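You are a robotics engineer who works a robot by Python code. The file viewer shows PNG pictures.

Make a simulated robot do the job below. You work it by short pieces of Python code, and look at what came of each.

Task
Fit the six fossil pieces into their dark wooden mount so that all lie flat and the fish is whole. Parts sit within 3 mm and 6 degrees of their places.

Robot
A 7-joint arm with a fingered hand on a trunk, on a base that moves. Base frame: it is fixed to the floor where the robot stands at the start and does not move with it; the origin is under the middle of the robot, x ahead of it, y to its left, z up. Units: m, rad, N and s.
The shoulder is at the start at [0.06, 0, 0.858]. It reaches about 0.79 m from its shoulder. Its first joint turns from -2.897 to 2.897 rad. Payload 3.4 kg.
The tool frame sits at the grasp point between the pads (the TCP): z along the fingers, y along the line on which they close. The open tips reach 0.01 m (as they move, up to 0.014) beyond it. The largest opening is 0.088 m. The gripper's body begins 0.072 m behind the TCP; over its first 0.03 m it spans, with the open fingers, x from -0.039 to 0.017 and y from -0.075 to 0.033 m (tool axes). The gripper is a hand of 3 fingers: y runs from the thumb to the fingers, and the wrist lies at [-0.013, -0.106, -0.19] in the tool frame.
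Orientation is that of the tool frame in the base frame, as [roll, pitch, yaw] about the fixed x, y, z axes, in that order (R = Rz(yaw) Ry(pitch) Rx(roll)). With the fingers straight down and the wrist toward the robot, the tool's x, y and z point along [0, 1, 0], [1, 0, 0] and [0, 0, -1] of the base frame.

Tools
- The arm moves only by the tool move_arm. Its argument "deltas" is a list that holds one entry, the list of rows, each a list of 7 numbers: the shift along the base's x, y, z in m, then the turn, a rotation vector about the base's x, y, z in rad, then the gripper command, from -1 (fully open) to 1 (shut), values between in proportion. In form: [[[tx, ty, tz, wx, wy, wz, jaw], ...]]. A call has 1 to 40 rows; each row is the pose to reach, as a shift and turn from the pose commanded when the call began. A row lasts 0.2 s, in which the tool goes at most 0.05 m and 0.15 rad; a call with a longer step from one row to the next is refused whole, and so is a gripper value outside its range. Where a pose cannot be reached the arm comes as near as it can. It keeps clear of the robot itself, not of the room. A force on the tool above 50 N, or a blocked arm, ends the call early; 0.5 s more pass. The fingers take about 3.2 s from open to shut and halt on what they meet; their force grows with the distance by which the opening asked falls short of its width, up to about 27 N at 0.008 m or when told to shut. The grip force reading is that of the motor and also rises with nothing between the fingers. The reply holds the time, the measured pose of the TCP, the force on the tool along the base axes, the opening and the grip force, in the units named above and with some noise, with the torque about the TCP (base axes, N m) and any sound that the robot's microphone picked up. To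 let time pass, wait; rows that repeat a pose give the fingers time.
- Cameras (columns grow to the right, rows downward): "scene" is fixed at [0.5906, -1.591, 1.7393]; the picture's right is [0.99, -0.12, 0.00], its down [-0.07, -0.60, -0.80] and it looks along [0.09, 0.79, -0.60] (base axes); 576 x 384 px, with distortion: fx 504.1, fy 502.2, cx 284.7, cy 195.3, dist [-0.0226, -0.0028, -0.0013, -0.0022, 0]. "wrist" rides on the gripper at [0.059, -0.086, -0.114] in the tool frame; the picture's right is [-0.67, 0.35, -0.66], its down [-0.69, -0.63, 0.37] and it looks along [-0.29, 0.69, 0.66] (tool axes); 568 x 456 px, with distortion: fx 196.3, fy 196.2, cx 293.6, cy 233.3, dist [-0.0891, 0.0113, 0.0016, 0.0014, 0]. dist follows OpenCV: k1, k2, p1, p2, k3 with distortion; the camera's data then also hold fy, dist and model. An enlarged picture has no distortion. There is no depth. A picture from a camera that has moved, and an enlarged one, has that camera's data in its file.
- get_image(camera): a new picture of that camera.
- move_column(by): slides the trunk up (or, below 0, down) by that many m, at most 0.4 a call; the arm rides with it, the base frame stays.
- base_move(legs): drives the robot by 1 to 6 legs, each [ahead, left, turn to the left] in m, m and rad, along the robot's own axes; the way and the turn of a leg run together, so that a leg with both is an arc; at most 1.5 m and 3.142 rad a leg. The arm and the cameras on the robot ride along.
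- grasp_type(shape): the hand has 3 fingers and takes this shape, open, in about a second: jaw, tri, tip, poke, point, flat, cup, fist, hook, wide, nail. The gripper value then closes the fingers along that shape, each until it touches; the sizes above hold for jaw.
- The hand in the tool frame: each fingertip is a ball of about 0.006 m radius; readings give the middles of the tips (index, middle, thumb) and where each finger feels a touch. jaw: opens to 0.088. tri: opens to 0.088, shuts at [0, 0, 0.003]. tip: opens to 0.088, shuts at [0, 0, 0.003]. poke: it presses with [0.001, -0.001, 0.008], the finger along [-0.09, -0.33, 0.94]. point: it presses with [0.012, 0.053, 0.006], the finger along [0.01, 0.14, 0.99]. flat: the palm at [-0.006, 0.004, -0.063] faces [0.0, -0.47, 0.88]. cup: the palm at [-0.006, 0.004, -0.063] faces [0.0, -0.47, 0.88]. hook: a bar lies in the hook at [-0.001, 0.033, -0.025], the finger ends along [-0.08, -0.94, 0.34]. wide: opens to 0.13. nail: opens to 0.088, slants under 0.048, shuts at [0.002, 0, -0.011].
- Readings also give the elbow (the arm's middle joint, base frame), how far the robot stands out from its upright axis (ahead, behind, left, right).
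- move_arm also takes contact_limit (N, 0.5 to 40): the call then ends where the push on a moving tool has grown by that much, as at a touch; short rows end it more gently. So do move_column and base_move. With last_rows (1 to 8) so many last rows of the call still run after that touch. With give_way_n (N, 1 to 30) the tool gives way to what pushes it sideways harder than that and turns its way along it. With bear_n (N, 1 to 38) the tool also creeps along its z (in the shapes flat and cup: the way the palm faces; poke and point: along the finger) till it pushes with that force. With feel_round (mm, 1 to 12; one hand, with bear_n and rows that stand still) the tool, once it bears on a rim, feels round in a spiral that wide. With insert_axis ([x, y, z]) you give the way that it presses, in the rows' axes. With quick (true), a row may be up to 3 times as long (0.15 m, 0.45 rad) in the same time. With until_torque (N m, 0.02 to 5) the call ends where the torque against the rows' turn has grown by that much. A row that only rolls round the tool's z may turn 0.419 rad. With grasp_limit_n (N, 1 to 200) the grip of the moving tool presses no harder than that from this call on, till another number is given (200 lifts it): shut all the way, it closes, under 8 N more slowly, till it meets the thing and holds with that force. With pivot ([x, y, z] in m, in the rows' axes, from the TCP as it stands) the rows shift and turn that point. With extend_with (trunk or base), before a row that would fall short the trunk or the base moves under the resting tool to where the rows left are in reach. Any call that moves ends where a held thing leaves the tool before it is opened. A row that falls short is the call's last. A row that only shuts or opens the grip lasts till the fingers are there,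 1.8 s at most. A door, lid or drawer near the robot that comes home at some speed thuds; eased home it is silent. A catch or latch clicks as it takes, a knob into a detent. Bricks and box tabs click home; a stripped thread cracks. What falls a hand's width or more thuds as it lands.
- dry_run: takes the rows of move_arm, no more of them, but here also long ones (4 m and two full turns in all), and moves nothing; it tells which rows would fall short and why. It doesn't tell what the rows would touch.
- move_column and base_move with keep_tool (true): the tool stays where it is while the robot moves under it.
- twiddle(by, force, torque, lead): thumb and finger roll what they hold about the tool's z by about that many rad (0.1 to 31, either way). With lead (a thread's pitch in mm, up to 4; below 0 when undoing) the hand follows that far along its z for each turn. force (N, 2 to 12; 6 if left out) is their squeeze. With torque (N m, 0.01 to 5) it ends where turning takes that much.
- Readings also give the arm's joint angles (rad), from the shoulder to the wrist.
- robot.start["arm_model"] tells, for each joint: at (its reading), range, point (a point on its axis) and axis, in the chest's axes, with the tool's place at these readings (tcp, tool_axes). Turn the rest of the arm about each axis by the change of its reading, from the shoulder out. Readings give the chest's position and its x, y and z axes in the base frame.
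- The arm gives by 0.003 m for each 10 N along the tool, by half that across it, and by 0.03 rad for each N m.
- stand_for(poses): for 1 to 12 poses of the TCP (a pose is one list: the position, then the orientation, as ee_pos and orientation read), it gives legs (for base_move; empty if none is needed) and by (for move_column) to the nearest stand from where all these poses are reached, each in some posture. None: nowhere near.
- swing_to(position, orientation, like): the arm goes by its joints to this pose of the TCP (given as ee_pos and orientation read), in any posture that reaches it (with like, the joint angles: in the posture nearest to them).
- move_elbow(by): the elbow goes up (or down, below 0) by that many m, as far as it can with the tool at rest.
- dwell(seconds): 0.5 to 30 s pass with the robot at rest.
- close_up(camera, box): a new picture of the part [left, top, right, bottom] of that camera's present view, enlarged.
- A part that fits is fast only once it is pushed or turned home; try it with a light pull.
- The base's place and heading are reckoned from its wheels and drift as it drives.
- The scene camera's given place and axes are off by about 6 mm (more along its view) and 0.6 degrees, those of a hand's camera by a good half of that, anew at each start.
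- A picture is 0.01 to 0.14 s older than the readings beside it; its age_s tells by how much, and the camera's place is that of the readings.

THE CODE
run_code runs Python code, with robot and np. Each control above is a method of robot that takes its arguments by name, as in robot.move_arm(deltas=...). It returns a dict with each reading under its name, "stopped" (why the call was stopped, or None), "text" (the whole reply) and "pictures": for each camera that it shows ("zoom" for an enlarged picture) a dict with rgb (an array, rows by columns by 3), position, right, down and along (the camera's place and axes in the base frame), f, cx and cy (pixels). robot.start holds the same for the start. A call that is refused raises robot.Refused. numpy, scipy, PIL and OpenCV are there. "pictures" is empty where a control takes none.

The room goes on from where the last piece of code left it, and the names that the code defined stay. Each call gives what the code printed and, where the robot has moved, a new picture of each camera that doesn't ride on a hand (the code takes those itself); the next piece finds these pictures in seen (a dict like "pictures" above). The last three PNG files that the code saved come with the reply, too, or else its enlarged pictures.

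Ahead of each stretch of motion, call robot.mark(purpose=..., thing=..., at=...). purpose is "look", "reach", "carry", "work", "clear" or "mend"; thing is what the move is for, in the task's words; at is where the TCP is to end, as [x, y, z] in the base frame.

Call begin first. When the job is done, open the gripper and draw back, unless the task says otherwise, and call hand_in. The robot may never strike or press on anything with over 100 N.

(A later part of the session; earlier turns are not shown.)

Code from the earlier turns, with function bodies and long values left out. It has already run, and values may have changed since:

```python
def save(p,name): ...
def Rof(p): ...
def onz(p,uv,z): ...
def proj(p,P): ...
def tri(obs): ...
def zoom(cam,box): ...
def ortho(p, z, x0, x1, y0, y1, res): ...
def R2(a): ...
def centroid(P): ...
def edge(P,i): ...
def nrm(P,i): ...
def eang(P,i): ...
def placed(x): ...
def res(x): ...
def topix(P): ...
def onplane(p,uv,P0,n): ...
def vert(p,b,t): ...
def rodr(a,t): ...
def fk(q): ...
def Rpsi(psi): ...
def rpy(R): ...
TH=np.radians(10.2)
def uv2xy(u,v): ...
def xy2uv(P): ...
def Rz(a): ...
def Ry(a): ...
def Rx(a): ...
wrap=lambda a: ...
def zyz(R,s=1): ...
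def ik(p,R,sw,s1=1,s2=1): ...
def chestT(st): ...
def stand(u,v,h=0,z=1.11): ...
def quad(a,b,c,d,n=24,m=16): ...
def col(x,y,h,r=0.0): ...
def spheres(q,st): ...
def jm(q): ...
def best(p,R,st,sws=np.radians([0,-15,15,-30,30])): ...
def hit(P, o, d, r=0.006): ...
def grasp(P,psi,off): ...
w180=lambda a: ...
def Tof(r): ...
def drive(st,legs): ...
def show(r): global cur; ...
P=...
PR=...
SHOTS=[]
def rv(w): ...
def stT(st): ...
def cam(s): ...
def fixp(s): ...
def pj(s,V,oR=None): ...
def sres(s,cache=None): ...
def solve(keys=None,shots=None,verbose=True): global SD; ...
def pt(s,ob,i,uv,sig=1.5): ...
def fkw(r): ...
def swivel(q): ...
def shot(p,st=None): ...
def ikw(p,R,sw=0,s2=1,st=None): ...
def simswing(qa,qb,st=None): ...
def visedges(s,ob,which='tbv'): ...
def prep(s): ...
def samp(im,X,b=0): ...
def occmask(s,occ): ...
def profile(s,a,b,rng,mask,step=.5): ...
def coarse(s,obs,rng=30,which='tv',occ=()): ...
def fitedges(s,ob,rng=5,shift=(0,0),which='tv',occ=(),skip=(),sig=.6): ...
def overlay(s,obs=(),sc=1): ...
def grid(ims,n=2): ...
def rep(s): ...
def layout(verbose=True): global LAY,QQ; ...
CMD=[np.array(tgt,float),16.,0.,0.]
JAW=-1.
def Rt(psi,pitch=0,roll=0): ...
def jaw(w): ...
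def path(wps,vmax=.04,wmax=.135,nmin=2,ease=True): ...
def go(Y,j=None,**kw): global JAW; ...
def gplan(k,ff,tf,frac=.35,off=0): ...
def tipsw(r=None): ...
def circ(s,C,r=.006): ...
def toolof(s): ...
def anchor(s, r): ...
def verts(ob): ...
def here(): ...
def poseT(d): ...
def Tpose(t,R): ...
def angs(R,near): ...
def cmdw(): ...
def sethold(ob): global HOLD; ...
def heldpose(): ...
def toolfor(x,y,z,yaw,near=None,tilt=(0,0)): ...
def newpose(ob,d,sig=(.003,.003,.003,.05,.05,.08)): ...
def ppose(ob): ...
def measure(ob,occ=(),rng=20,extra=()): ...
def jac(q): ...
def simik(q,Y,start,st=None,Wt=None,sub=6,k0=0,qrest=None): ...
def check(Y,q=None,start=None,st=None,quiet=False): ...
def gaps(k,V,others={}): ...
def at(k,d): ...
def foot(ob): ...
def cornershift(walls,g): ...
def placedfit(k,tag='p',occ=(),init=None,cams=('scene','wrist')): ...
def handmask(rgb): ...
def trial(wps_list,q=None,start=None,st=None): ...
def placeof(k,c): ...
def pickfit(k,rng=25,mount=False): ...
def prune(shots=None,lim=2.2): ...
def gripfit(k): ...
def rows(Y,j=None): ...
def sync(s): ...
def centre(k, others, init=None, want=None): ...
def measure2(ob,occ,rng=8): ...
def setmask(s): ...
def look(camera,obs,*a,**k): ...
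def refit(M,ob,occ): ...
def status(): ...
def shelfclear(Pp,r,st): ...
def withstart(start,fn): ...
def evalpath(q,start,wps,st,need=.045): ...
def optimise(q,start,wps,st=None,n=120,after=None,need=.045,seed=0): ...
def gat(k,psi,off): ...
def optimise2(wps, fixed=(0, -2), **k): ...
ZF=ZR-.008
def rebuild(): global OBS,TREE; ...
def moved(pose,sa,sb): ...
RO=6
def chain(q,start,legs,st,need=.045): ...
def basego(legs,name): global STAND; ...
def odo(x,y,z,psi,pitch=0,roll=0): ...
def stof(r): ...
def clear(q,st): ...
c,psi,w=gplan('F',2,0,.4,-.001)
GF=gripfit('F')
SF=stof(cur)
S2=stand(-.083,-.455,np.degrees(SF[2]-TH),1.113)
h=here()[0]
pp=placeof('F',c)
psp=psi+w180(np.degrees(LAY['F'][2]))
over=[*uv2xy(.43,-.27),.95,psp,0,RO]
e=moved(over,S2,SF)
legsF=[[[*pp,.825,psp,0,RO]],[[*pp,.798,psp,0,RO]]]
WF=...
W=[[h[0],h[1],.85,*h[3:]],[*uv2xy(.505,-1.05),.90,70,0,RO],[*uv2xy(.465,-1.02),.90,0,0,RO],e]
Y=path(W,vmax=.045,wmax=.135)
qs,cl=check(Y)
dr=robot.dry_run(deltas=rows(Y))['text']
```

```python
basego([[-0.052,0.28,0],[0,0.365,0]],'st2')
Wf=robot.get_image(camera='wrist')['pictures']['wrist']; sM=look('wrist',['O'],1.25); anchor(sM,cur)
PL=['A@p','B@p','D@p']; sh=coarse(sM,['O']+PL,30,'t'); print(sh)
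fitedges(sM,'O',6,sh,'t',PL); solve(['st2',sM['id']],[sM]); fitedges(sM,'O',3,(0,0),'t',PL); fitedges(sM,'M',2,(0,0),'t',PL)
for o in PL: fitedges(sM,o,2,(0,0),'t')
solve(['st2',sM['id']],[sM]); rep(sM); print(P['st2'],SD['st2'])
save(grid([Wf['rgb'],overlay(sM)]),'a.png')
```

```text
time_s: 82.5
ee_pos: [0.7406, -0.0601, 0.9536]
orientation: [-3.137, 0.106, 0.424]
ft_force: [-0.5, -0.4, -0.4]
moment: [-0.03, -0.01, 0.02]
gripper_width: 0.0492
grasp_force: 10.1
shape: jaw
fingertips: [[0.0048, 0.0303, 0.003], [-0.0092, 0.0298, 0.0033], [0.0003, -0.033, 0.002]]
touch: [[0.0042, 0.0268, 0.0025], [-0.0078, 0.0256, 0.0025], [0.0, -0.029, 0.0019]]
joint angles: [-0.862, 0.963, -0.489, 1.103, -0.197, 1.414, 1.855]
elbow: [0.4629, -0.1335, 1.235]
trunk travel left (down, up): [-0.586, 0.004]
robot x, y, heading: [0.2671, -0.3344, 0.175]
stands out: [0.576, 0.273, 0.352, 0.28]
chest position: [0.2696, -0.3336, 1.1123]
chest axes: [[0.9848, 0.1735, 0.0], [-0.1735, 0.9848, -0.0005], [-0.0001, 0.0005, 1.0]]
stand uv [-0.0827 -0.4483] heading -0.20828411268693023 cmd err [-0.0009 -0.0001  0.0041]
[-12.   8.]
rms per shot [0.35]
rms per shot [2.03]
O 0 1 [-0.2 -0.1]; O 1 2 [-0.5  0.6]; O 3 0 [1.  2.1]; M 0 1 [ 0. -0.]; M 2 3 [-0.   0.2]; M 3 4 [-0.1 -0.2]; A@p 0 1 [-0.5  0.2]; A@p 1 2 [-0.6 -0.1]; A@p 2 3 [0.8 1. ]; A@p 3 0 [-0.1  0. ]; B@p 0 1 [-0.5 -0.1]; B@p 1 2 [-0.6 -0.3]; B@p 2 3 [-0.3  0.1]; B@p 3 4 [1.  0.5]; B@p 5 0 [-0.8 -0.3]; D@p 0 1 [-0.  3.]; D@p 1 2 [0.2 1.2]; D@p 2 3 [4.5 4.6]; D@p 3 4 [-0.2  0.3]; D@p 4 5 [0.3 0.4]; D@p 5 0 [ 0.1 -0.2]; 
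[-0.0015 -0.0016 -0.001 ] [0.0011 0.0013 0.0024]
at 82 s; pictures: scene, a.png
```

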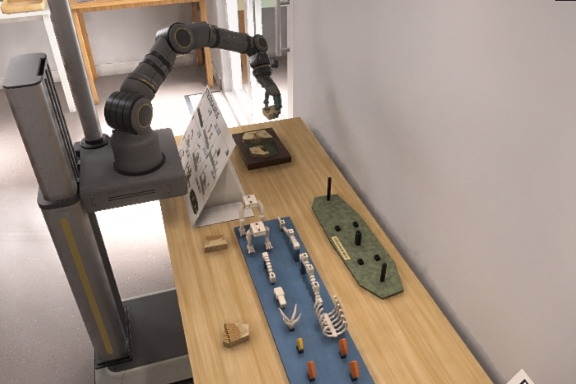

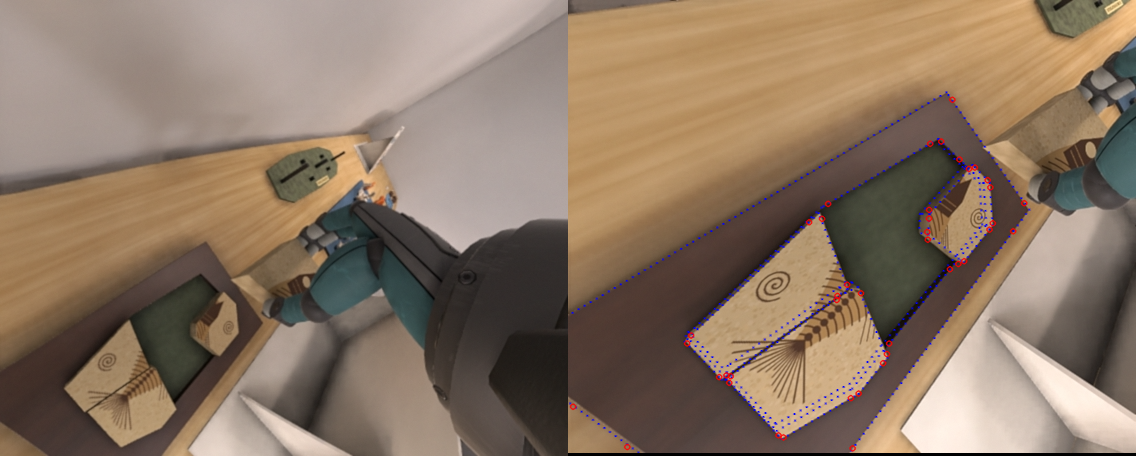

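```python
prune([sM],1.3); sM2=look('wrist',['A@p','B@p'],1.15); sM3=look('wrist',['D@p'],1.5)
for s,obs in ((sM2,['A@p','B@p']),(sM3,['D@p'])):
    for o in obs: fitedges(s,o,2,(0,0),'t')
    fitedges(s,'M',2,(0,0),'t',PL)
solve(verbose=False); rep(sM2); rep(sM3); prune(); solve(verbose=False); layout(); status(); sync(sM); print(P['st2'],P[sM['id']])
oth={k[0]:foot(k) for k in PL}; L=centre('F',oth); print(L-LAY['F'],gaps('F',at('F',L),oth))
nD=nrm(oth['D'],0); e=toolfor(*(L[:2]+.002*nD),ZF+.027,L[2]); print(np.round(e,4))
Y=path([e],vmax=.035); qs,cl=check(Y)
if cl.min()>.035:
    go(Y); MF=measure2('F@h',PL,14)
    for s in MF: rep(s)
```

```text
A@p 0 1 [-0.   0.4]; A@p 1 2 [-0.1  0.2]; A@p 2 3 [0.9 0.6]; A@p 3 0 [-0.8 -0.3]; B@p 0 1 [-0.3  0.2]; B@p 1 2 [-0.6 -0.2]; B@p 2 3 [-0.3  0. ]; B@p 3 4 [1.1 0. ]; B@p 4 5 [ 0.6 -0.2]; B@p 5 0 [-1.  -0.2]; M 0 1 [ 0.4 -0. ]; M 3 4 [-0.  -0.4]; 
D@p 0 1 [0.1 1.5]; D@p 1 2 [0.1 0.5]; D@p 2 3 [0.1 0.4]; D@p 3 4 [-0.4  0.2]; D@p 4 5 [1.  0.4]; D@p 5 0 [ 0.  -0.5]; M 0 1 [0.9 0.6]; M 2 3 [ 0.3 -0.2]; M 3 4 [ 0.3 -0.3]; 
wall gap, seam [0.3896 1.1678] [ 0.1 -0.  -0.1  0.2  0.1 -0.  -0.  -0.3  0.3 -0.  -0.1  0.1  0.1 -0.  -0.1  0.1 -0.4  0.   0.  -0.   0.1  0.1 -0.2  0.   0.   0.1 -0.   0.1 -0.1  0.1 -0.4
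  0.1  0.2 -0.  -0.1  0.2  0.1 -0.2 -0.2 -0. ]
{'A': ([0.7188, 0.053], -103.9), 'B': ([0.6706, 0.0514], -162.1), 'C': ([0.6712, -0.0026], -86.6), 'D': ([0.6922, -0.0586], 124.0), 'E': ([0.7223, 0.0022], 8.8), 'F': ([0.7394, -0.0454], -166.2)}
A off mm [ 0.27 -0.18] deg -0.15 [('wall5', [0.72, 0.64]), ('wall4', [0.09, 0.17]), ('B', [1.34, 1.16])]
B off mm [ 0.08 -1.12] deg -0.18 [('wall0', [0.15, 0.28]), ('wall6', [0.56, 0.87]), ('wall5', [1.64, 1.41]), ('A', [1.17, 1.34])]
D off mm [0.02 0.06] deg -0.03 [('wall2', [0.4, 0.12]), ('wall1', [0.78, 0.4]), ('wall0', [0.29, 0.52])]
[-0.0008 -0.0023  0.0002] [ 0.0001 -0.     -0.     -0.0004 -0.0005 -0.0003]
[-0.0005  0.0007  0.0016] [('wall3', [0.9, 0.87]), ('wall2', [1.27, 1.25]), ('D', [0.85, 1.04])]
[  0.7418  -0.0444   0.8219 -65.7958  -0.0034   6.1351]
6 rows; swivel [-23, -23, -24, -24, -24, -24]
 clear [130, 113, 93, 72, 56, 48] jm 0.61 minq4 0.91 maxdq 0.08 end [-0.82  1.31 -0.43  0.91 -0.15  1.31  1.97] tcp clear 0.161
time_s: 84.2
ee_pos: [0.7415, -0.0425, 0.8237]
orientation: [-3.139, 0.107, 0.425]
ft_force: [-0.6, 0.8, -0.9]
moment: [0.02, -0.02, -0.02]
gripper_width: 0.0492
grasp_force: 10.5
shape: jaw
fingertips: [[0.0048, 0.0303, 0.003], [-0.0092, 0.0298, 0.0033], [0.0003, -0.033, 0.002]]
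touch: [[0.0042, 0.027, 0.0028], [-0.0079, 0.0259, 0.0028], [0.0004, -0.0288, 0.0022]]
joint angles: [-0.815, 1.306, -0.431, 0.902, -0.147, 1.307, 1.969]
elbow: [0.4814, -0.1139, 1.1517]
joints allow a turn about the tool's z of: [0.175, -3.491]
trunk travel left (down, up): [-0.586, 0.004]
robot x, y, heading: [0.2671, -0.3347, 0.175]
stands out: [0.58, 0.273, 0.37, 0.28]
chest position: [0.2695, -0.3332, 1.1123]
chest axes: [[0.9848, 0.1735, 0.0], [-0.1735, 0.9848, -0.0012], [-0.0002, 0.0012, 1.0]]
err mm [-0.3  1.9  1.8] deg [0.14 0.06 0.13] swivel -24 clear 0.049
shift [-7.  6.]
shift [ 1. -2.]
rms per shot [0.71, 0.69, 1.36]
F@h [ 0.7406 -0.0427  0.8057] [   0.4     0.65 -165.92] sd [0.1  0.15 0.12] [0.19 0.21 0.1 ]
expected [ 0.7408 -0.0441  0.8061] [   0.      0.   -166.06]
[('wall3', [-1.11, -1.0]), ('wall2', [2.5, 2.57]), ('D', [3.1, 3.41])]
M 3 4 [-0.4 -0.2]; O 1 2 [0.2 0.3]; F@h 0 1 [-0.1 -0.4]; F@h 4 5 [1.8 1.3]; F@h 0 4 [0.5 0.2]; F@h 2 3 [-0.3 -0.5]; F@h 3 0 [-0.7 -0.6]; F@h 7 4 [0.1 0.6]; F@h 3 7 [0.3 0.3]; 
O 0 1 [-0.2 -0.5]; M 0 1 [ 0.1 -0.4]; M 3 4 [0.3 0.5]; A@p 1 2 [-0.  -0.2]; A@p 2 3 [-0.5 -0.5]; A@p 3 0 [-0.  0.]; B@p 2 3 [-0.   0.1]; B@p 3 4 [ 0.5 -0.4]; B@p 4 5 [0.7 0.1]; B@p 5 0 [-0.8 -0.5]; D@p 1 2 [ 0.  -1.8]; D@p 3 4 [-0.2 -0.1]; 

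F@h 0 1 [-0.3 -0.8]; F@h 1 2 [-1.1 -1.3]; F@h 5 6 [0.3 0.2]; F@h 1 5 [1.1 1.3]; F@h 6 7 [-0.5  0.9];
at 84 s; pictures: scene, a.png
```

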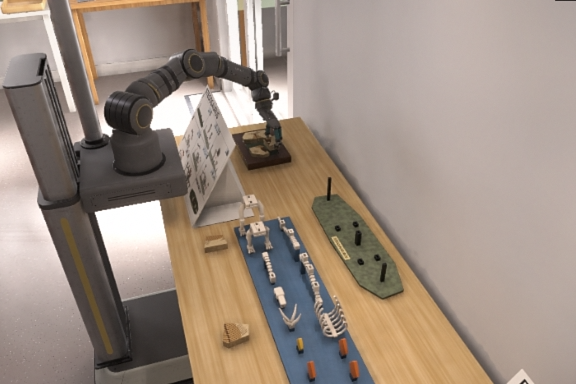

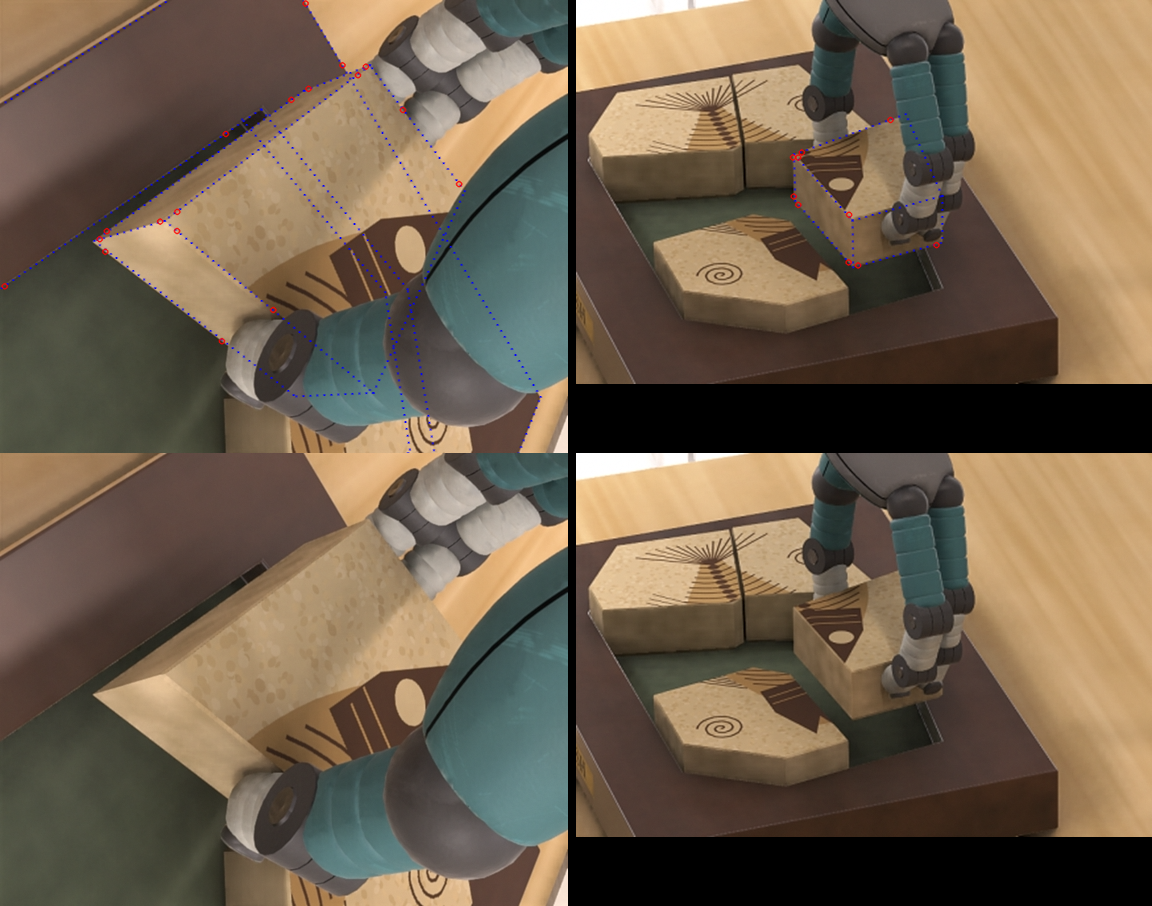

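```python
solve(verbose=False); layout(False); ZR=P['zt'][0]+P['hm'][0]; ZF=ZR-.008; ppose('F@h'); sync(MF[0]); sethold('F@h')
oth={k[0]:foot(k) for k in PL}; L=centre('F',oth); print(gaps('F',at('F',L),oth))
Y=np.array([toolfor(*(L[:2]+d_*nD),z,L[2],tilt=P['F@h'][3:5]*.5) for d_,z in [(.0015,ZF+.023),(.0012,ZF+.019),(.0007,ZF+.015),(0,ZF+.012),(0,ZR+.002)]]); check(Y)
go(Y,contact_limit=2.5); MF2=measure2('F@i',PL,8)
for s in MF2: rep(s)
```

```text
F@h [ 0.7406 -0.0427  0.8058] [   0.41    0.68 -165.92] sd [0.19 0.23 0.32] [0.21 0.21 0.17]
[('wall3', [0.9, 0.83]), ('wall2', [1.3, 1.2]), ('D', [0.8, 1.08])]
5 rows; swivel [-24, -24, -24, -25, -25]
 clear [45, 42, 40, 38, 36] jm 0.70 minq4 0.89 maxdq 0.01 end [-0.82  1.35 -0.43  0.89 -0.15  1.29  2.  ] tcp clear 0.155
time_s: 85.6
ee_pos: [0.7394, -0.0465, 0.8063]
orientation: [-3.141, 0.107, 0.426]
ft_force: [-0.1, 0.1, -0.4]
moment: [0.02, 0.0, 0.01]
gripper_width: 0.0492
grasp_force: 9.7
shape: jaw
fingertips: [[0.0048, 0.0303, 0.003], [-0.0092, 0.0298, 0.0033], [0.0003, -0.033, 0.002]]
touch: [[0.0044, 0.0269, 0.0032], [-0.0076, 0.0269, 0.003], [-0.0007, -0.0292, 0.0022]]
joint angles: [-0.815, 1.333, -0.428, 0.906, -0.143, 1.279, 1.984]
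elbow: [0.4813, -0.1139, 1.1464]
joints allow a turn about the tool's z of: [0.175, -3.491]
trunk travel left (down, up): [-0.586, 0.004]
robot x, y, heading: [0.2671, -0.3346, 0.175]
stands out: [0.578, 0.273, 0.368, 0.28]
chest position: [0.2695, -0.3331, 1.1123]
chest axes: [[0.9848, 0.1735, 0.0], [-0.1735, 0.9848, -0.0012], [-0.0002, 0.0012, 1.0]]
err mm [-0.3 -2.   0.6] deg [0.24 0.35 0.37] swivel -24 clear 0.039
shift [6. 2.]
shift [ 0. -3.]
rms per shot [0.74, 0.76, 1.23]
F@i [ 0.7385 -0.0448  0.7903] [   0.51    0.67 -166.08] sd [0.1  0.14 0.1 ] [0.16 0.2  0.09]
expected [ 0.7389 -0.0448  0.7891] [   0.21    0.34 -166.09]
[('wall3', [1.32, 1.26]), ('wall2', [1.38, 1.29]), ('D', [0.38, 0.67])]
M 3 4 [-0.5 -0.3]; O 1 2 [0.1 0.1]; F@i 0 1 [-0.1 -0.6]; F@i 4 5 [1.2 0.5]; F@i 0 4 [0.2 0.2]; F@i 2 3 [-1.1 -0. ]; F@i 3 0 [-0.6 -0.6]; F@i 7 4 [0.3 0.4]; F@i 3 7 [0.6 0.2]; 
O 0 1 [-0.2 -0.2]; M 0 1 [ 0.2 -0.2]; M 3 4 [0.9 0.7]; A@p 1 2 [-0.4 -0.3]; A@p 2 3 [-0.3 -0.2]; A@p 3 0 [-0.2  0.1]; B@p 3 4 [ 0.3 -0.2]; B@p 4 5 [1.1 0.2]; B@p 5 0 [-0.5 -0. ]; D@p 1 2 [-0.3 -2.1]; D@p 3 4 [-0.1  0.1]; 

F@i 0 1 [-1.1 -0.3]; F@i 1 2 [-0.4 -0.7]; F@i 1 5 [1.1 0.8]; F@i 2 3 [-0.7 -0.8]; F@i 6 7 [0.9 1.7]; F@i 2 6 [-1.3  0.7];
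at 86 s; pictures: scene, a.png
```

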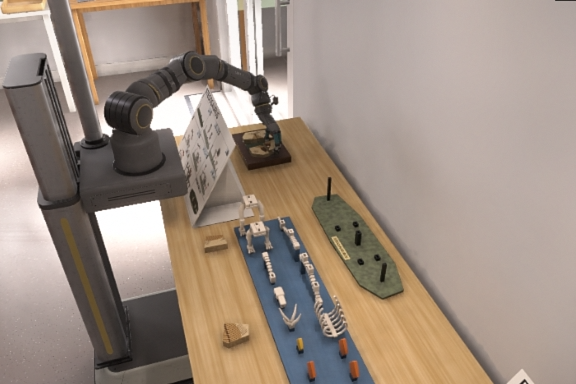

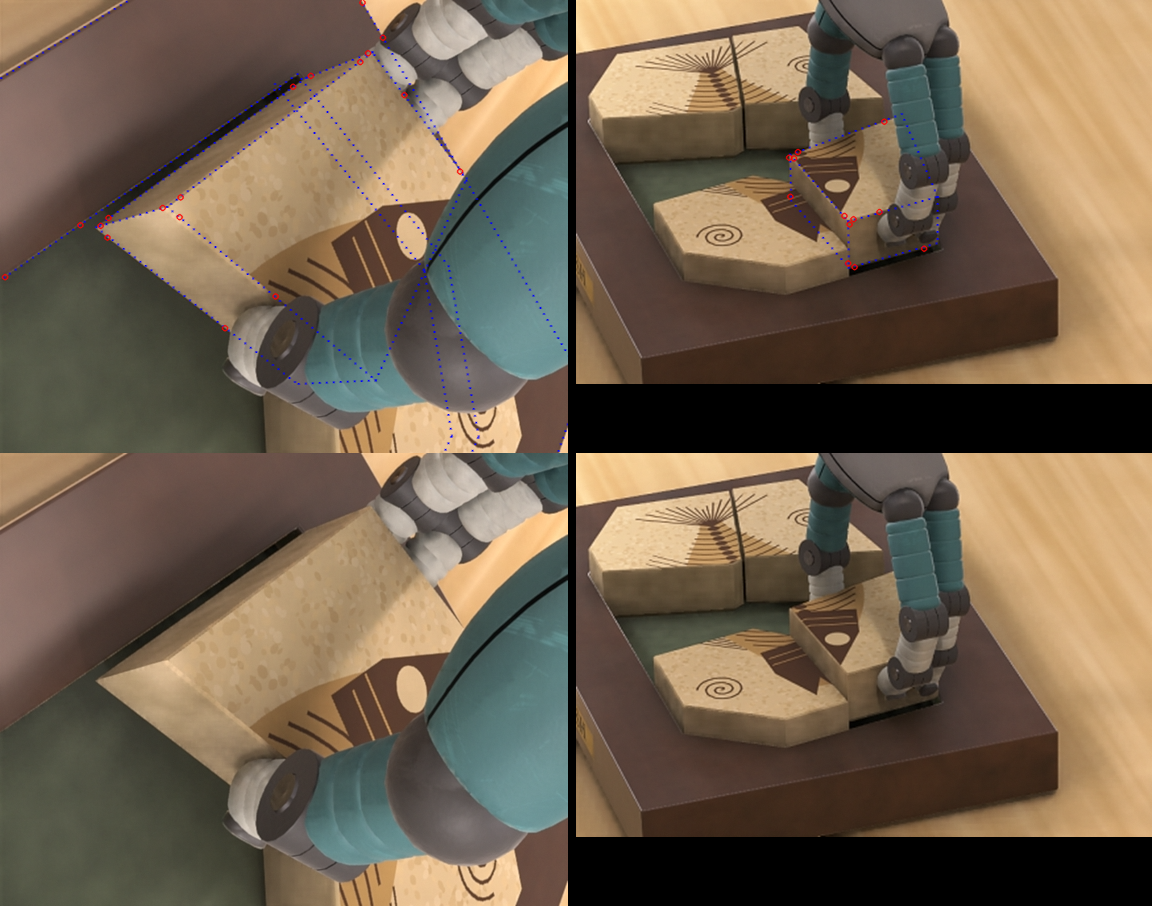

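```python
sync(MF2[0]); sethold('F@i'); d=P['F@i']; L=LAY['F']
N=np.array([nrm(P['M'],3),nrm(P['M'],2)]); o=np.linalg.solve(N,[.0010,.0013]); print(o)
Y=np.array([toolfor(*(d[:2]+o*f),z,d[5],tilt=d[3:5]) for f,z in [(.1,ZR+.001),(.2,ZR-.0015),(.55,ZR-.003),(.9,ZR-.0042),(1,ZR-.005),(1,ZR-.0056)]])
go(Y,contact_limit=2.5); MF3=measure2('F@d',PL,6); print(ZR,ZF)
```

```text
[ 0.0011 -0.001 ]
time_s: 87.0
ee_pos: [0.7408, -0.046, 0.7992]
orientation: [3.141, 0.107, 0.425]
ft_force: [0.5, 1.1, 0.8]
moment: [-0.03, 0.0, -0.01]
gripper_width: 0.0492
grasp_force: 9.8
shape: jaw
fingertips: [[0.0048, 0.0303, 0.003], [-0.0092, 0.0298, 0.0033], [0.0003, -0.033, 0.002]]
touch: [[0.005, 0.0278, 0.0055], [-0.0087, 0.0267, 0.0031], [0.0001, -0.0296, 0.0019]]
joint angles: [-0.808, 1.361, -0.426, 0.88, -0.141, 1.278, 1.988]
elbow: [0.4845, -0.1107, 1.1377]
joints allow a turn about the tool's z of: [0.175, -3.491]
trunk travel left (down, up): [-0.586, 0.004]
robot x, y, heading: [0.2671, -0.3346, 0.175]
stands out: [0.579, 0.273, 0.367, 0.28]
chest position: [0.2694, -0.3331, 1.1123]
chest axes: [[0.9848, 0.1735, 0.0001], [-0.1735, 0.9848, -0.0012], [-0.0003, 0.0012, 1.0]]
err mm [ 0.4 -0.   1.6] deg [0.18 0.32 0.32] swivel -24 clear 0.034
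shift [ 2. -2.]
shift [-2.  0.]
rms per shot [1.24, 0.64, 0.63]
F@d [ 0.7396 -0.0455  0.7818] [  -0.3     0.81 -166.26] sd [0.1  0.14 0.11] [0.15 0.23 0.09]
expected [ 0.7396 -0.0458  0.7815] [   0.51    0.67 -166.08]
[('wall3', [0.31, 0.07]), ('wall2', [0.4, 0.2]), ('D', [1.34, 1.46])]
0.7870895396919693 0.7790895396919693
at 87 s; pictures: scene, a.png
```

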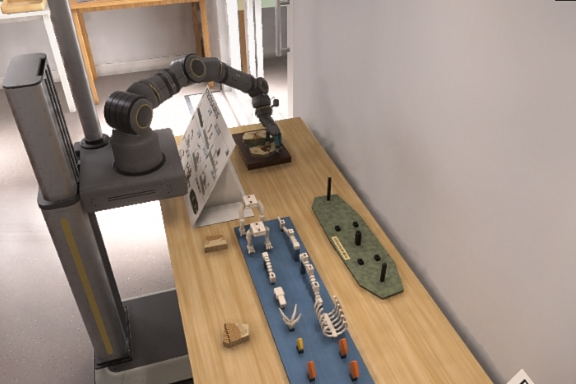

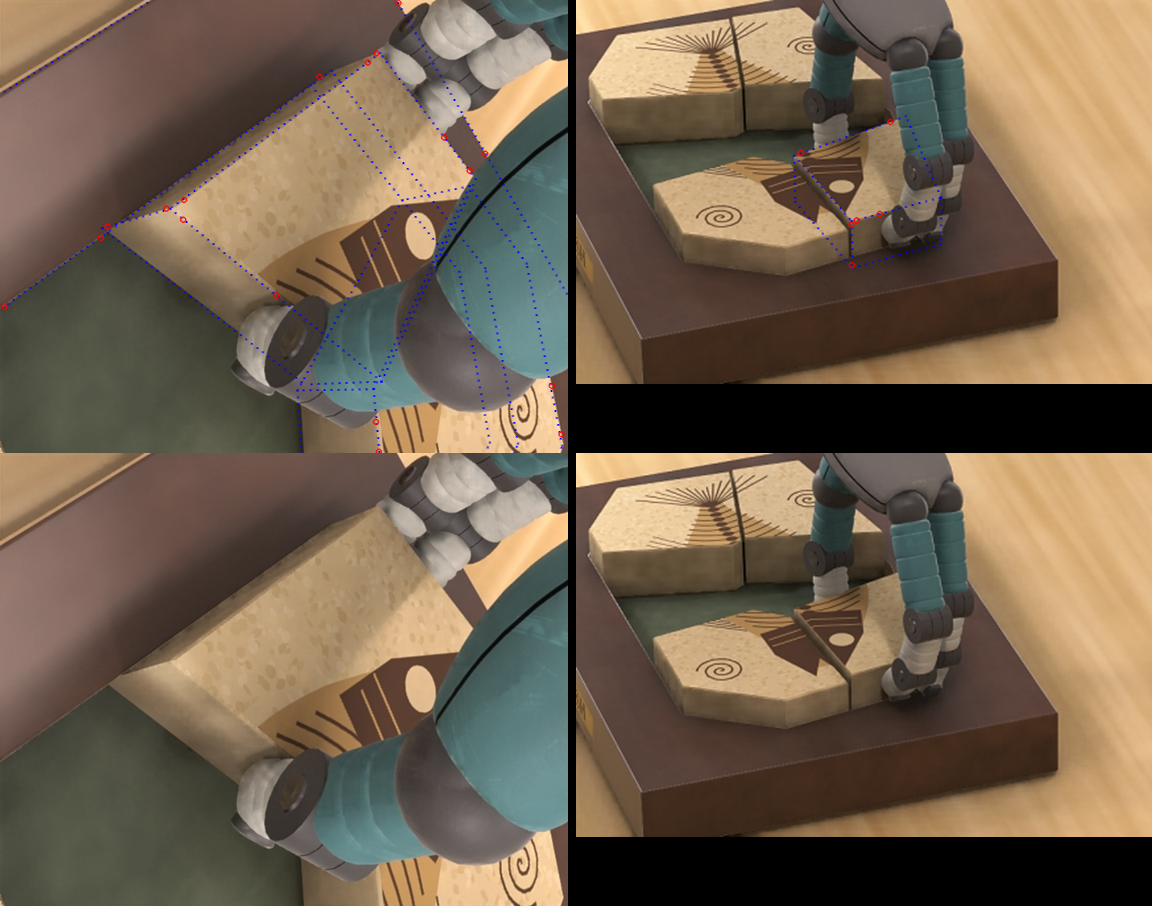

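```python
robot.mark(purpose='clear',thing='fossil piece with the eye',at=[float(CMD[0][0]),float(CMD[0][1]),0.845])
h=here()[0]; a=h.copy(); a[2]+=.0007; b=h.copy(); b[2]=.845
go(np.array([a]),jaw(.067)); go(path([b],vmax=.025))
PF=placedfit('F',occ=PL); PL=PL+['F@p']; prune(PF); solve(verbose=False); layout(False); status()
for s in PF: rep(s)
oth={k[0]:foot(k) for k in PL}; L=centre('E',oth); print(L-LAY['E'],gaps('E',at('E',L),oth))
```

```text
time_s: 88.6
ee_pos: [0.7408, -0.0473, 0.7976]
orientation: [3.138, 0.107, 0.422]
ft_force: [0.4, -0.2, 0.9]
moment: [0.03, -0.01, -0.02]
gripper_width: 0.065
grasp_force: 0.0
shape: jaw
fingertips: [[0.0045, 0.0402, 0.0031], [-0.0094, 0.0386, 0.0033], [0.0001, -0.041, 0.0021]]
joint angles: [-0.808, 1.367, -0.428, 0.874, -0.143, 1.281, 1.99]
elbow: [0.4839, -0.1164, 1.1336]
joints allow a turn about the tool's z of: [0.175, -3.491]
trunk travel left (down, up): [-0.586, 0.004]
robot x, y, heading: [0.2671, -0.3347, 0.175]
stands out: [0.579, 0.273, 0.367, 0.28]
chest position: [0.2695, -0.3332, 1.1123]
chest axes: [[0.9848, 0.1735, 0.0], [-0.1735, 0.9848, -0.0012], [-0.0003, 0.0011, 1.0]]
err mm [ 0.4 -1.3 -0.7] deg [0.03 0.25 0.17] swivel -25 clear 0.032
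time_s: 89.9
ee_pos: [0.7416, -0.0458, 0.8441]
orientation: [3.138, 0.107, 0.422]
ft_force: [0.8, 0.2, -0.7]
moment: [0.0, 0.02, 0.02]
gripper_width: 0.065
grasp_force: 0.0
shape: jaw
fingertips: [[0.0045, 0.0402, 0.0031], [-0.0094, 0.0386, 0.0033], [0.0001, -0.041, 0.0021]]
joint angles: [-0.831, 1.236, -0.443, 0.967, -0.155, 1.311, 1.955]
elbow: [0.4791, -0.1161, 1.1698]
joints allow a turn about the tool's z of: [0.349, -3.491]
trunk travel left (down, up): [-0.586, 0.004]
robot x, y, heading: [0.2671, -0.3347, 0.175]
stands out: [0.579, 0.273, 0.367, 0.28]
chest position: [0.2695, -0.3332, 1.1123]
chest axes: [[0.9848, 0.1735, 0.0], [-0.1735, 0.9848, -0.0012], [-0.0003, 0.0012, 1.0]]
err mm [ 1.2  0.2 -0.9] deg [0.03 0.25 0.17] swivel -24 clear 0.064
rms per shot [2.68, 2.56, 0.5]
F@p [ 0.7388 -0.0455] off mm [-0.61 -0.03] deg 0.28
A off mm [ 0.28 -0.22] deg -0.14 [('wall5', [0.73, 0.65]), ('wall4', [0.11, 0.16]), ('B', [1.46, 1.33])]
B off mm [ 0.01 -1.19] deg -0.15 [('wall0', [0.06, 0.2]), ('wall6', [0.49, 0.83]), ('wall5', [1.66, 1.46]), ('A', [1.33, 1.46])]
D off mm [0.06 0.03] deg -0.06 [('wall2', [0.33, 0.09]), ('wall1', [0.66, 0.37]), ('wall0', [0.29, 0.51]), ('F', [1.19, 0.54])]
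F off mm [-0.4   0.12] deg 0.40 [('wall3', [0.64, 1.0]), ('wall2', [0.63, 0.66]), ('D', [0.54, 1.18])]
F@p 0 1 [ 0.1 -0.1]; F@p 2 3 [ 0.3 -0.2]; 
F@p 0 1 [-0.1  0.4]; F@p 2 3 [0.4 0.1]; F@p 3 0 [0.1 0. ]; 
O 0 1 [-0.2 -0.1]; O 1 2 [-0.3 -0. ]; M 0 1 [ 0.3 -0.1]; M 3 4 [ 0.1 -0.1]; 
[-0.0007  0.0001 -0.0026] [('wall3', [0.96, 1.11]), ('F', [1.61, 1.04]), ('D', [1.13, 0.84]), ('A', [0.85, 1.05]), ('B', [0.48, -2.46])]
at 90 s; pictures: scene, a.png
```

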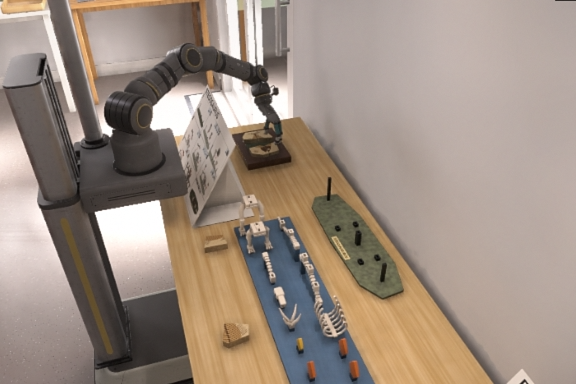

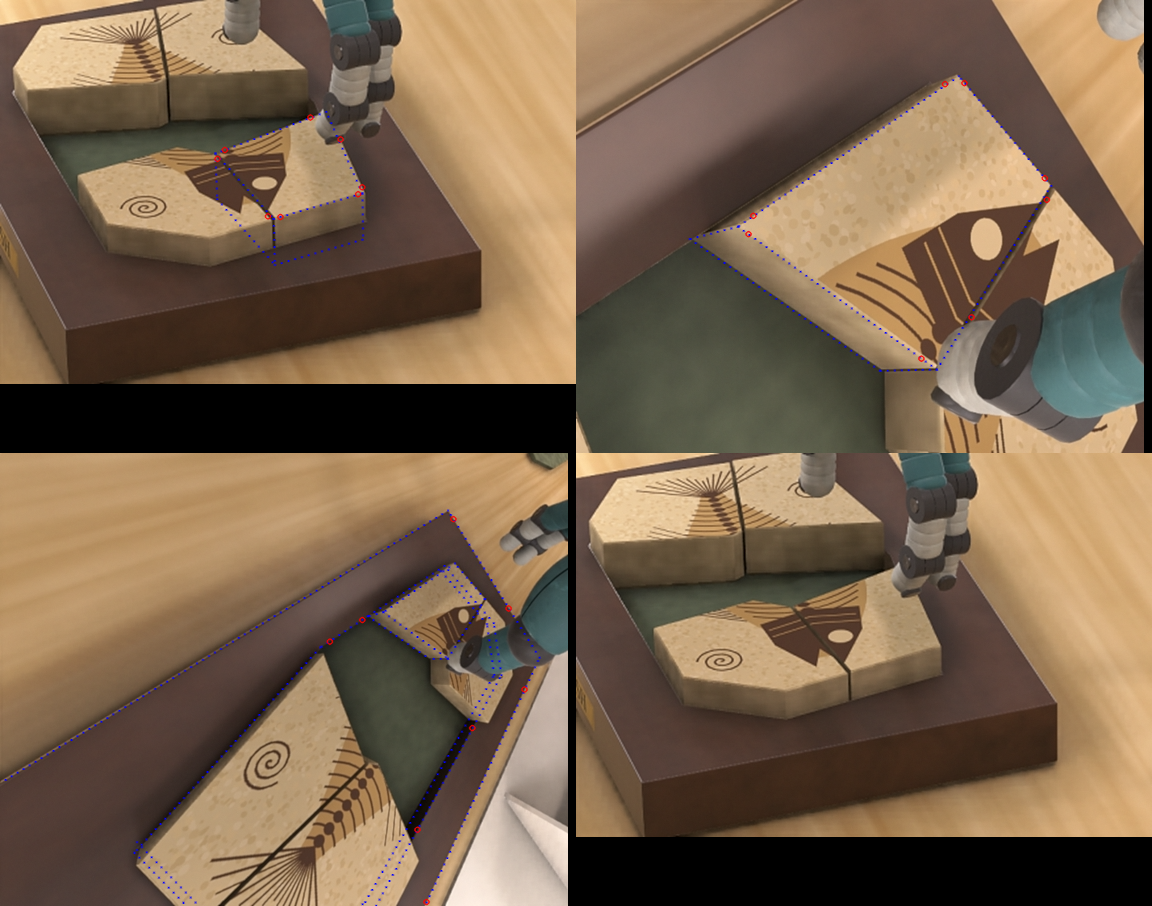

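```python
V=verts('B@p'); P['pt_tmp']=V[4]; zb=look('wrist',['pt_tmp'],1.,minw=60); del P['pt_tmp']
print(pj(zb,V).round(0)[[3,4,5,0]])
ze=shot(zoom('scene',[216,317,240,333])); print(pj(ze,verts('E')).round(0)[[3,4,5,0]])
save(grid([overlay(zb,['B@p']),overlay(ze,['E']),zb['p']['rgb'],ze['p']['rgb']]),'a.png')
CARRY=False; h=here()[0]; PI,RO=3,3
cE,psE,wE=gplan('E',2,5,.4,.0045); pE=placeof('E',cE); pspE=psE+w180(np.degrees(LAY['E'][2]))
WE,q=optimise2([[.75,-.07,.95,-60,0,6],[.76,-.45,1.05,-25,PI,RO],odo(*cE,.95,psE,PI,RO),odo(*cE,.82,psE,PI,RO)],fixed=(),after=lambda q,y:chain(q,y,[[odo(*cE,.778,psE,PI,RO)]],stof(cur)))
q=trial([[odo(*cE,.778,psE,PI,RO)]],q,WE[-1]); CARRY=True
WE2,q=optimise2([[*cE,.86,psE,PI,RO],[.68,-.6,1.05,0,PI,RO],[.76,-.25,1.02,0,PI,RO],[pE[0]+.01,pE[1],.88,pspE,PI,RO],[*pE,.825,pspE,PI,RO]],q=q,start=odo(*cE,.778,psE,PI,RO),after=lambda q,y:chain(q,y,[[[*pE,.798,pspE,PI,RO]]],stof(cur)),need=.045)
q=trial([[[*pE,.798,pspE,PI,RO]]],q,WE2[-1]); CARRY=False
```

```text
[[ 522.  769.]
 [ 294.  219.]
 [ 227.  273.]
 [-624. 1111.]]
[[607. 180.]
 [251. 160.]
 [229. 171.]
 [206. 438.]]
E psi -3.6 centre [ 0.5716 -0.8284] width 0.0590 [(1, 2, np.float64(10.4)), (1, 2, np.float64(6.4)), (-2, 5, np.float64(21.2))]
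cost 1.33 rows 26 minclear 0.055 jm 0.47 swivel -24..0 end 0 [ 1.46  1.18 -0.    1.05  0.79  0.81 -1.77]
3 rows; swivel [0, 0, 1]
 clear [51, 50, 52] jm 0.75 minq4 0.96 maxdq 0.06 end [ 1.46  1.31  0.01  0.96  0.8   0.78 -1.8 ] tcp clear 0.118
cost 2.34 rows 25 minclear 0.040 jm 0.28 swivel -3..27 end 27 [-0.21  1.    0.56  1.6  -1.6   0.77  1.82]
2 rows; swivel [27, 27]
 clear [36, 32] jm 0.98 minq4 1.57 maxdq 0.04 end [-0.23  1.07  0.53  1.57 -1.65  0.75  1.88] tcp clear 0.148
at 90 s; pictures: a.png
```

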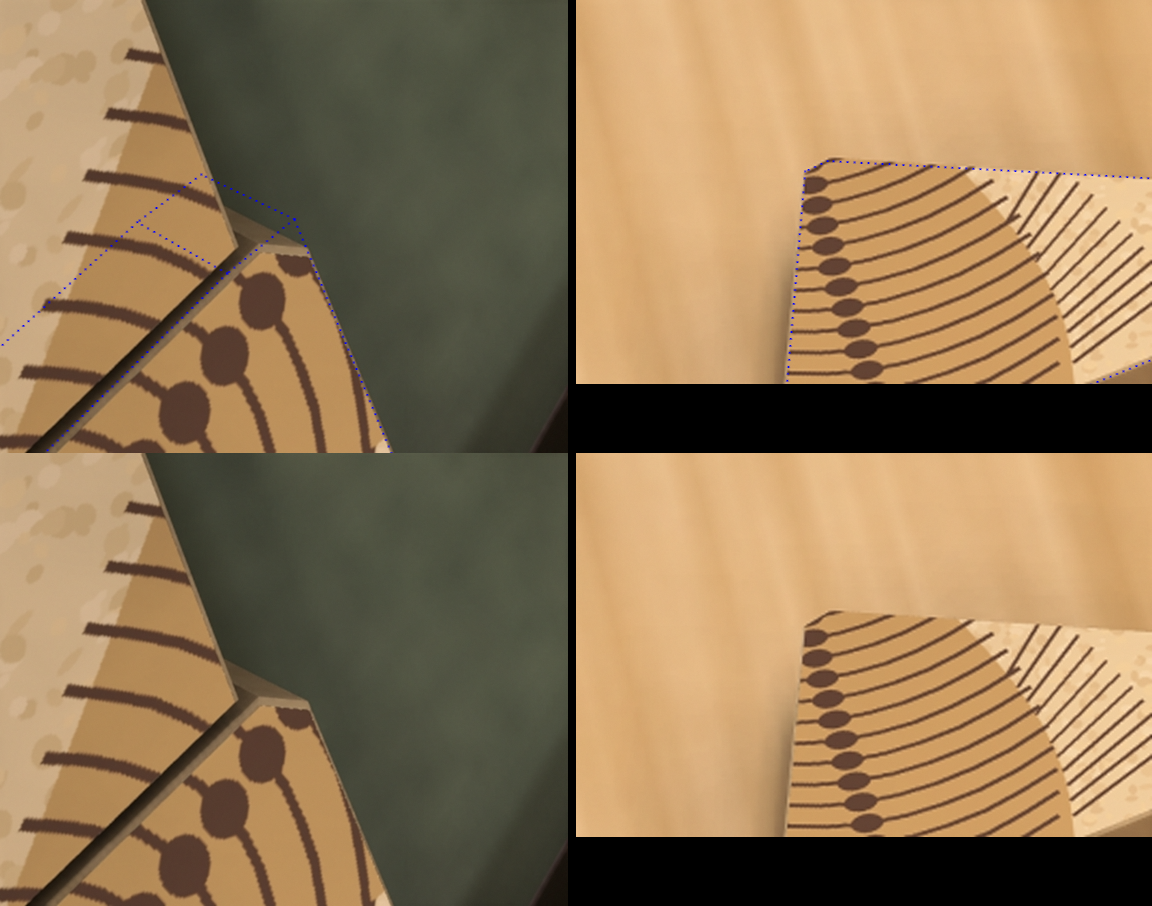

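```python
for s in SHOTS: s['obs']=[o for o in s['obs'] if not(o[0][0]=='B' and (o[1],o[2]) in ((4,5),(10,11),(10,None),(11,None)))]
pt(zb,'B@p',4,(308,249),1.5); pt(zb,'B@p',5,(259,244),1.5)
pb=onz(fixp(zb),[(308,249),(259,244)],ZF+.0202)[:,:2]; cB=centroid(P['B']); P['B'][4:6]=(pb-P['B@p'][:2])@R2(P['B@p'][2])+cB
solve(verbose=False); rep(zb); layout(); oth={k[0]:foot(k) for k in PL}; L=centre('E',oth); print(L-LAY['E'],gaps('E',at('E',L),oth))
Y=path(WE,vmax=.046,wmax=.14); qs,cl=check(Y); print(np.round(Y[::3,:4],3)); dr=robot.dry_run(deltas=rows(np.vstack([Y,[odo(*cE,.778,psE,PI,RO)]])))['text']; print(dr)
if cl.min()>.045 and dr.startswith('every') and abs(swivel(qs[-1]))<.4:
    robot.mark(purpose='reach',thing='fossil piece with the back fin',at=[float(cE[0]),float(cE[1]),0.779])
    go(Y,np.linspace(JAW,jaw(.076),len(Y))); sE=pickfit('E',25); sE['obs']=[o for o in sE['obs'] if (o[1],o[2])!=(4,5)]; solve(verbose=False); rep(sE); save(overlay(sE,sc=2),'a.png'); print(P['st2'],P[sE['id']])
```

```text
B@p 4 None [-0.3 -0.1]; B@p 5 None [-0.3 -0.2]; 
wall gap, seam [0.3734 1.1947] [ 0.1 -0.  -0.1  0.2  0.2 -0.1 -0.  -0.2  0.2 -0.  -0.2  0.1  0.1 -0.  -0.1  0.1 -0.4  0.   0.  -0.   0.1  0.1 -0.2  0.  -0.1  0.1  0.   0.1 -0.1  0.1 -0.4
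  0.1  0.2 -0.1 -0.1  0.2  0.1 -0.2 -0.1 -0. ]
{'A': ([0.7187, 0.053], -104.0), 'B': ([0.6705, 0.0514], -162.1), 'C': ([0.6712, -0.0026], -86.6), 'D': ([0.6922, -0.0586], 124.1), 'E': ([0.7223, 0.0022], 8.8), 'F': ([0.7394, -0.0454], -166.2)}
[-0.0007  0.0001 -0.0026] [('wall3', [0.96, 1.11]), ('F', [1.59, 1.03]), ('D', [1.13, 0.84]), ('A', [0.85, 1.04]), ('B', [-0.24, -0.74])]
27 rows; swivel [-24, -24, -23, -22, -20, -18, -15, -13, -10, -7, -5, -4, -3, -3, -3, -3, -3, -3, -3, -3, -3, -3, -2, -1, -1, 0, 0]
 clear [68, 79, 93, 108, 123, 130, 131, 137, 145, 138, 122, 103, 91, 94, 87, 93, 110, 134, 149, 136, 126, 115, 102, 87, 72, 60, 54] jm 0.47 minq4 1.00 maxdq 0.24 end [ 1.46  1.18  0.    1.05  0.78  0.81 -1.77] tcp clear 0.117
[[  0.745  -0.047   0.852 -62.862]
 [  0.776  -0.074   0.903 -41.346]
 [  0.794  -0.169   0.962 -22.808]
 [  0.787  -0.297   1.001 -15.532]
 [  0.753  -0.427   1.009 -16.203]
 [  0.7    -0.549   0.993 -22.289]
 [  0.637  -0.664   0.961 -31.134]
 [  0.579  -0.775   0.911 -32.735]
 [  0.565  -0.828   0.84  -12.954]]
every row is in reach
fingertips at the last pose, as now bent (base frame): [[0.612, -0.823, 0.772], [0.61, -0.837, 0.773], [0.531, -0.824, 0.778]]
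time_s: 95.9
ee_pos: [0.5697, -0.8273, 0.8191]
orientation: [-3.084, 0.052, 1.511]
ft_force: [0.4, 0.0, -0.1]
moment: [-0.02, 0.02, -0.03]
gripper_width: 0.0728
grasp_force: 0.0
shape: jaw
fingertips: [[0.0049, 0.044, 0.0035], [-0.009, 0.044, 0.003], [-0.0006, -0.0447, 0.0023]]
joint angles: [1.484, 1.185, 0.045, 1.049, 0.726, 0.794, -1.745]
elbow: [0.3964, -0.5714, 1.1792]
joints allow a turn about the tool's z of: [2.618, -0.349]
trunk travel left (down, up): [-0.586, 0.004]
robot x, y, heading: [0.2671, -0.3346, 0.175]
stands out: [0.279, 0.273, 0.279, 0.576]
chest position: [0.2684, -0.3343, 1.1124]
chest axes: [[0.9848, 0.1735, 0.0008], [-0.1735, 0.9848, 0.0005], [-0.0007, -0.0007, 1.0]]
err mm [-2.  -1.5 -0.9] deg [ 0.03  0.29 -0.01] swivel 2 clear 0.056
shift [-9. 10.]
E 1 2 [ 0.  -0.2]; E 2 3 [-0.2  0.1]; E 3 4 [-0.6  0.4]; E 5 0 [-0.1  0. ]; 
[ 0.0006 -0.0036  0.0023] [ 0.0005  0.0004  0.0004  0.0004  0.0012 -0.0007]
at 96 s; pictures: scene, a.png
```

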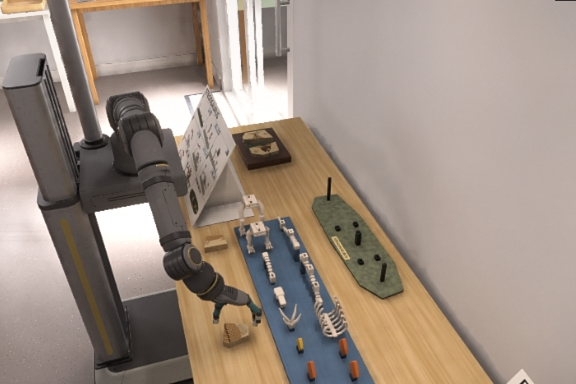

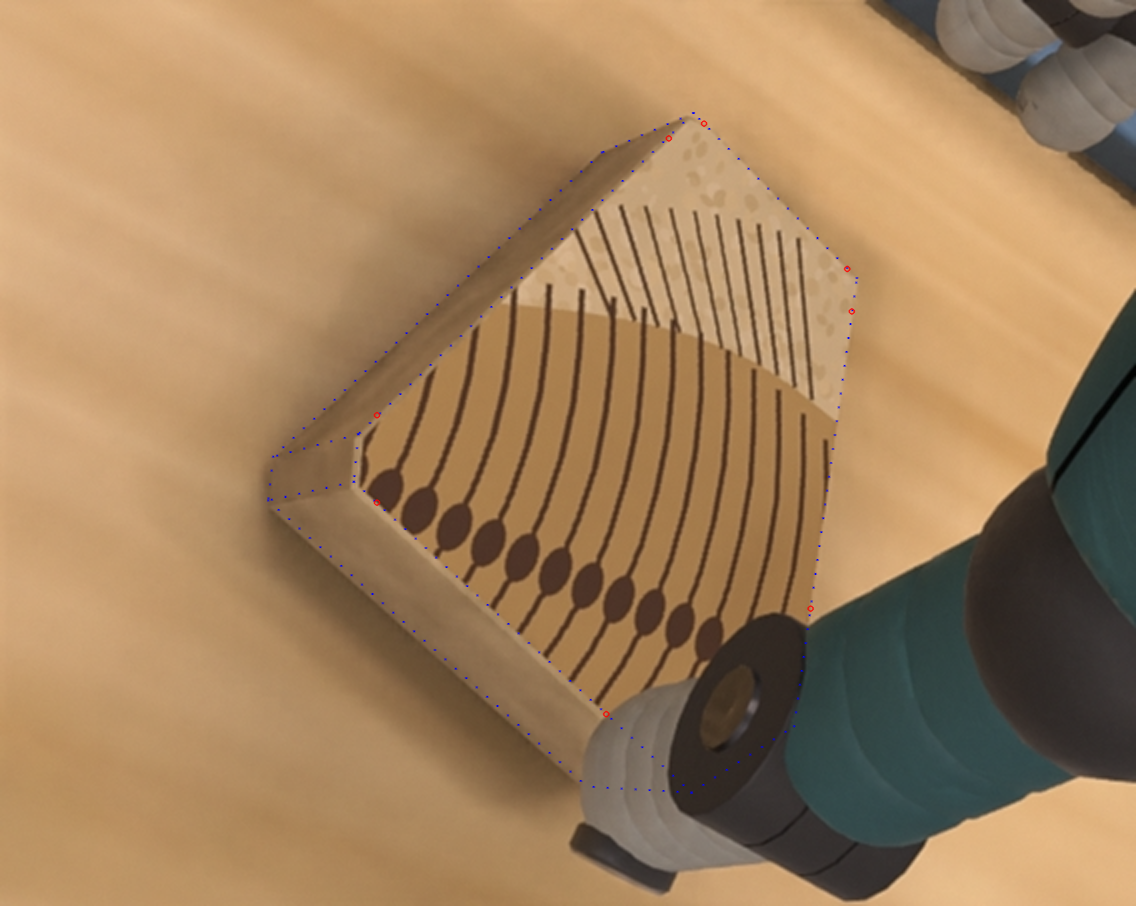

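```python
pt(sE,'E',4,(177.3,217.7),1.); pt(sE,'E',5,(175.8,242.3),1.)
for s in SHOTS: s['obs']=[o for o in s['obs'] if not(o[0][0]=='E' and (o[1],o[2])==(4,5))]
solve(verbose=False); rep(sE); sync(sE); PI=2.5
cE,psE,wE=gplan('E',2,5,.4,.0052)
Y=path([odo(*cE,.7782,psE,PI,RO)],vmax=.016); Y=np.vstack([Y,Y[-1:]])
go(Y,np.r_[[JAW]*(len(Y)-1),1.],grasp_limit_n=10)
def gripfit(k):
    ob=k+'@g'; newpose(ob,[*centroid(P[k]),P['zt'][0],0,0,0],(.003,.003,.0005,.006,.006,.08))
    a=look('wrist',[k],1.35); anchor(a,cur); b=look('scene',[k],1.6)
    for s in (a,b): fitedges(s,ob,7,coarse(s,[ob],15,'t'),'t')
    solve([ob,a['id']],[a,b],False)
    for s in (a,b): fitedges(s,ob,3,(0,0),'tv')
    solve([ob,a['id']],[a,b]); prune([a,b]); solve([ob,a['id']],[a,b]); ppose(ob); print(centroid(P[k]),'tool',toolof(a)[0]); sync(a); sethold(ob)
    save(grid([overlay(a,[ob]),overlay(b,[ob])]),'a.png'); return a,b
GE=gripfit('E')
```

```text
E 1 2 [ 0.  -0.2]; E 2 3 [-0.2  0.1]; E 3 4 [-0.6  0.4]; E 5 0 [-0.6 -0.1]; E 4 None [ 0.2 -0.1]; E 5 None [ 0.8 -1.1]; 
E psi -3.9 centre [ 0.5713 -0.8275] width 0.0589 [(1, 2, np.float64(9.3)), (1, 2, np.float64(7.0)), (-2, 5, np.float64(20.0))]
time_s: 99.8
ee_pos: [0.573, -0.8231, 0.778]
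orientation: [-3.092, 0.052, 1.512]
ft_force: [0.0, 0.6, 0.1]
moment: [-0.04, 0.0, 0.0]
gripper_width: 0.0534
grasp_force: 9.7
shape: jaw
fingertips: [[0.0052, 0.0342, 0.0035], [-0.0084, 0.0343, 0.0033], [0.0001, -0.0322, 0.0022]]
touch: [[0.0052, 0.0304, 0.002], [-0.0091, 0.0303, 0.0033], [0.0002, -0.0287, 0.0017]]
joint angles: [1.494, 1.297, 0.072, 0.988, 0.74, 0.75, -1.791]
elbow: [0.3947, -0.5754, 1.151]
joints allow a turn about the tool's z of: [2.618, -0.349]
trunk travel left (down, up): [-0.586, 0.004]
robot x, y, heading: [0.2671, -0.3347, 0.175]
stands out: [0.279, 0.273, 0.279, 0.574]
chest position: [0.2684, -0.3344, 1.1124]
chest axes: [[0.9848, 0.1735, 0.0008], [-0.1735, 0.9848, 0.0006], [-0.0006, -0.0007, 1.0]]
err mm [ 3.4  1.5 -0.2] deg [0.04 0.34 0.55] swivel 4 clear 0.049
rms per shot [1.99, 1.36]
rms per shot [0.77, 1.38]
E@g [ 0.5717 -0.8313  0.7607] [-0.05  0.08  0.05] sd [0.11 0.3  0.34] [0.19 0.18 0.16]
[ 0.5679 -0.8325] tool [ 0.5742 -0.8266  0.7777]
at 100 s; pictures: scene, a.png
```

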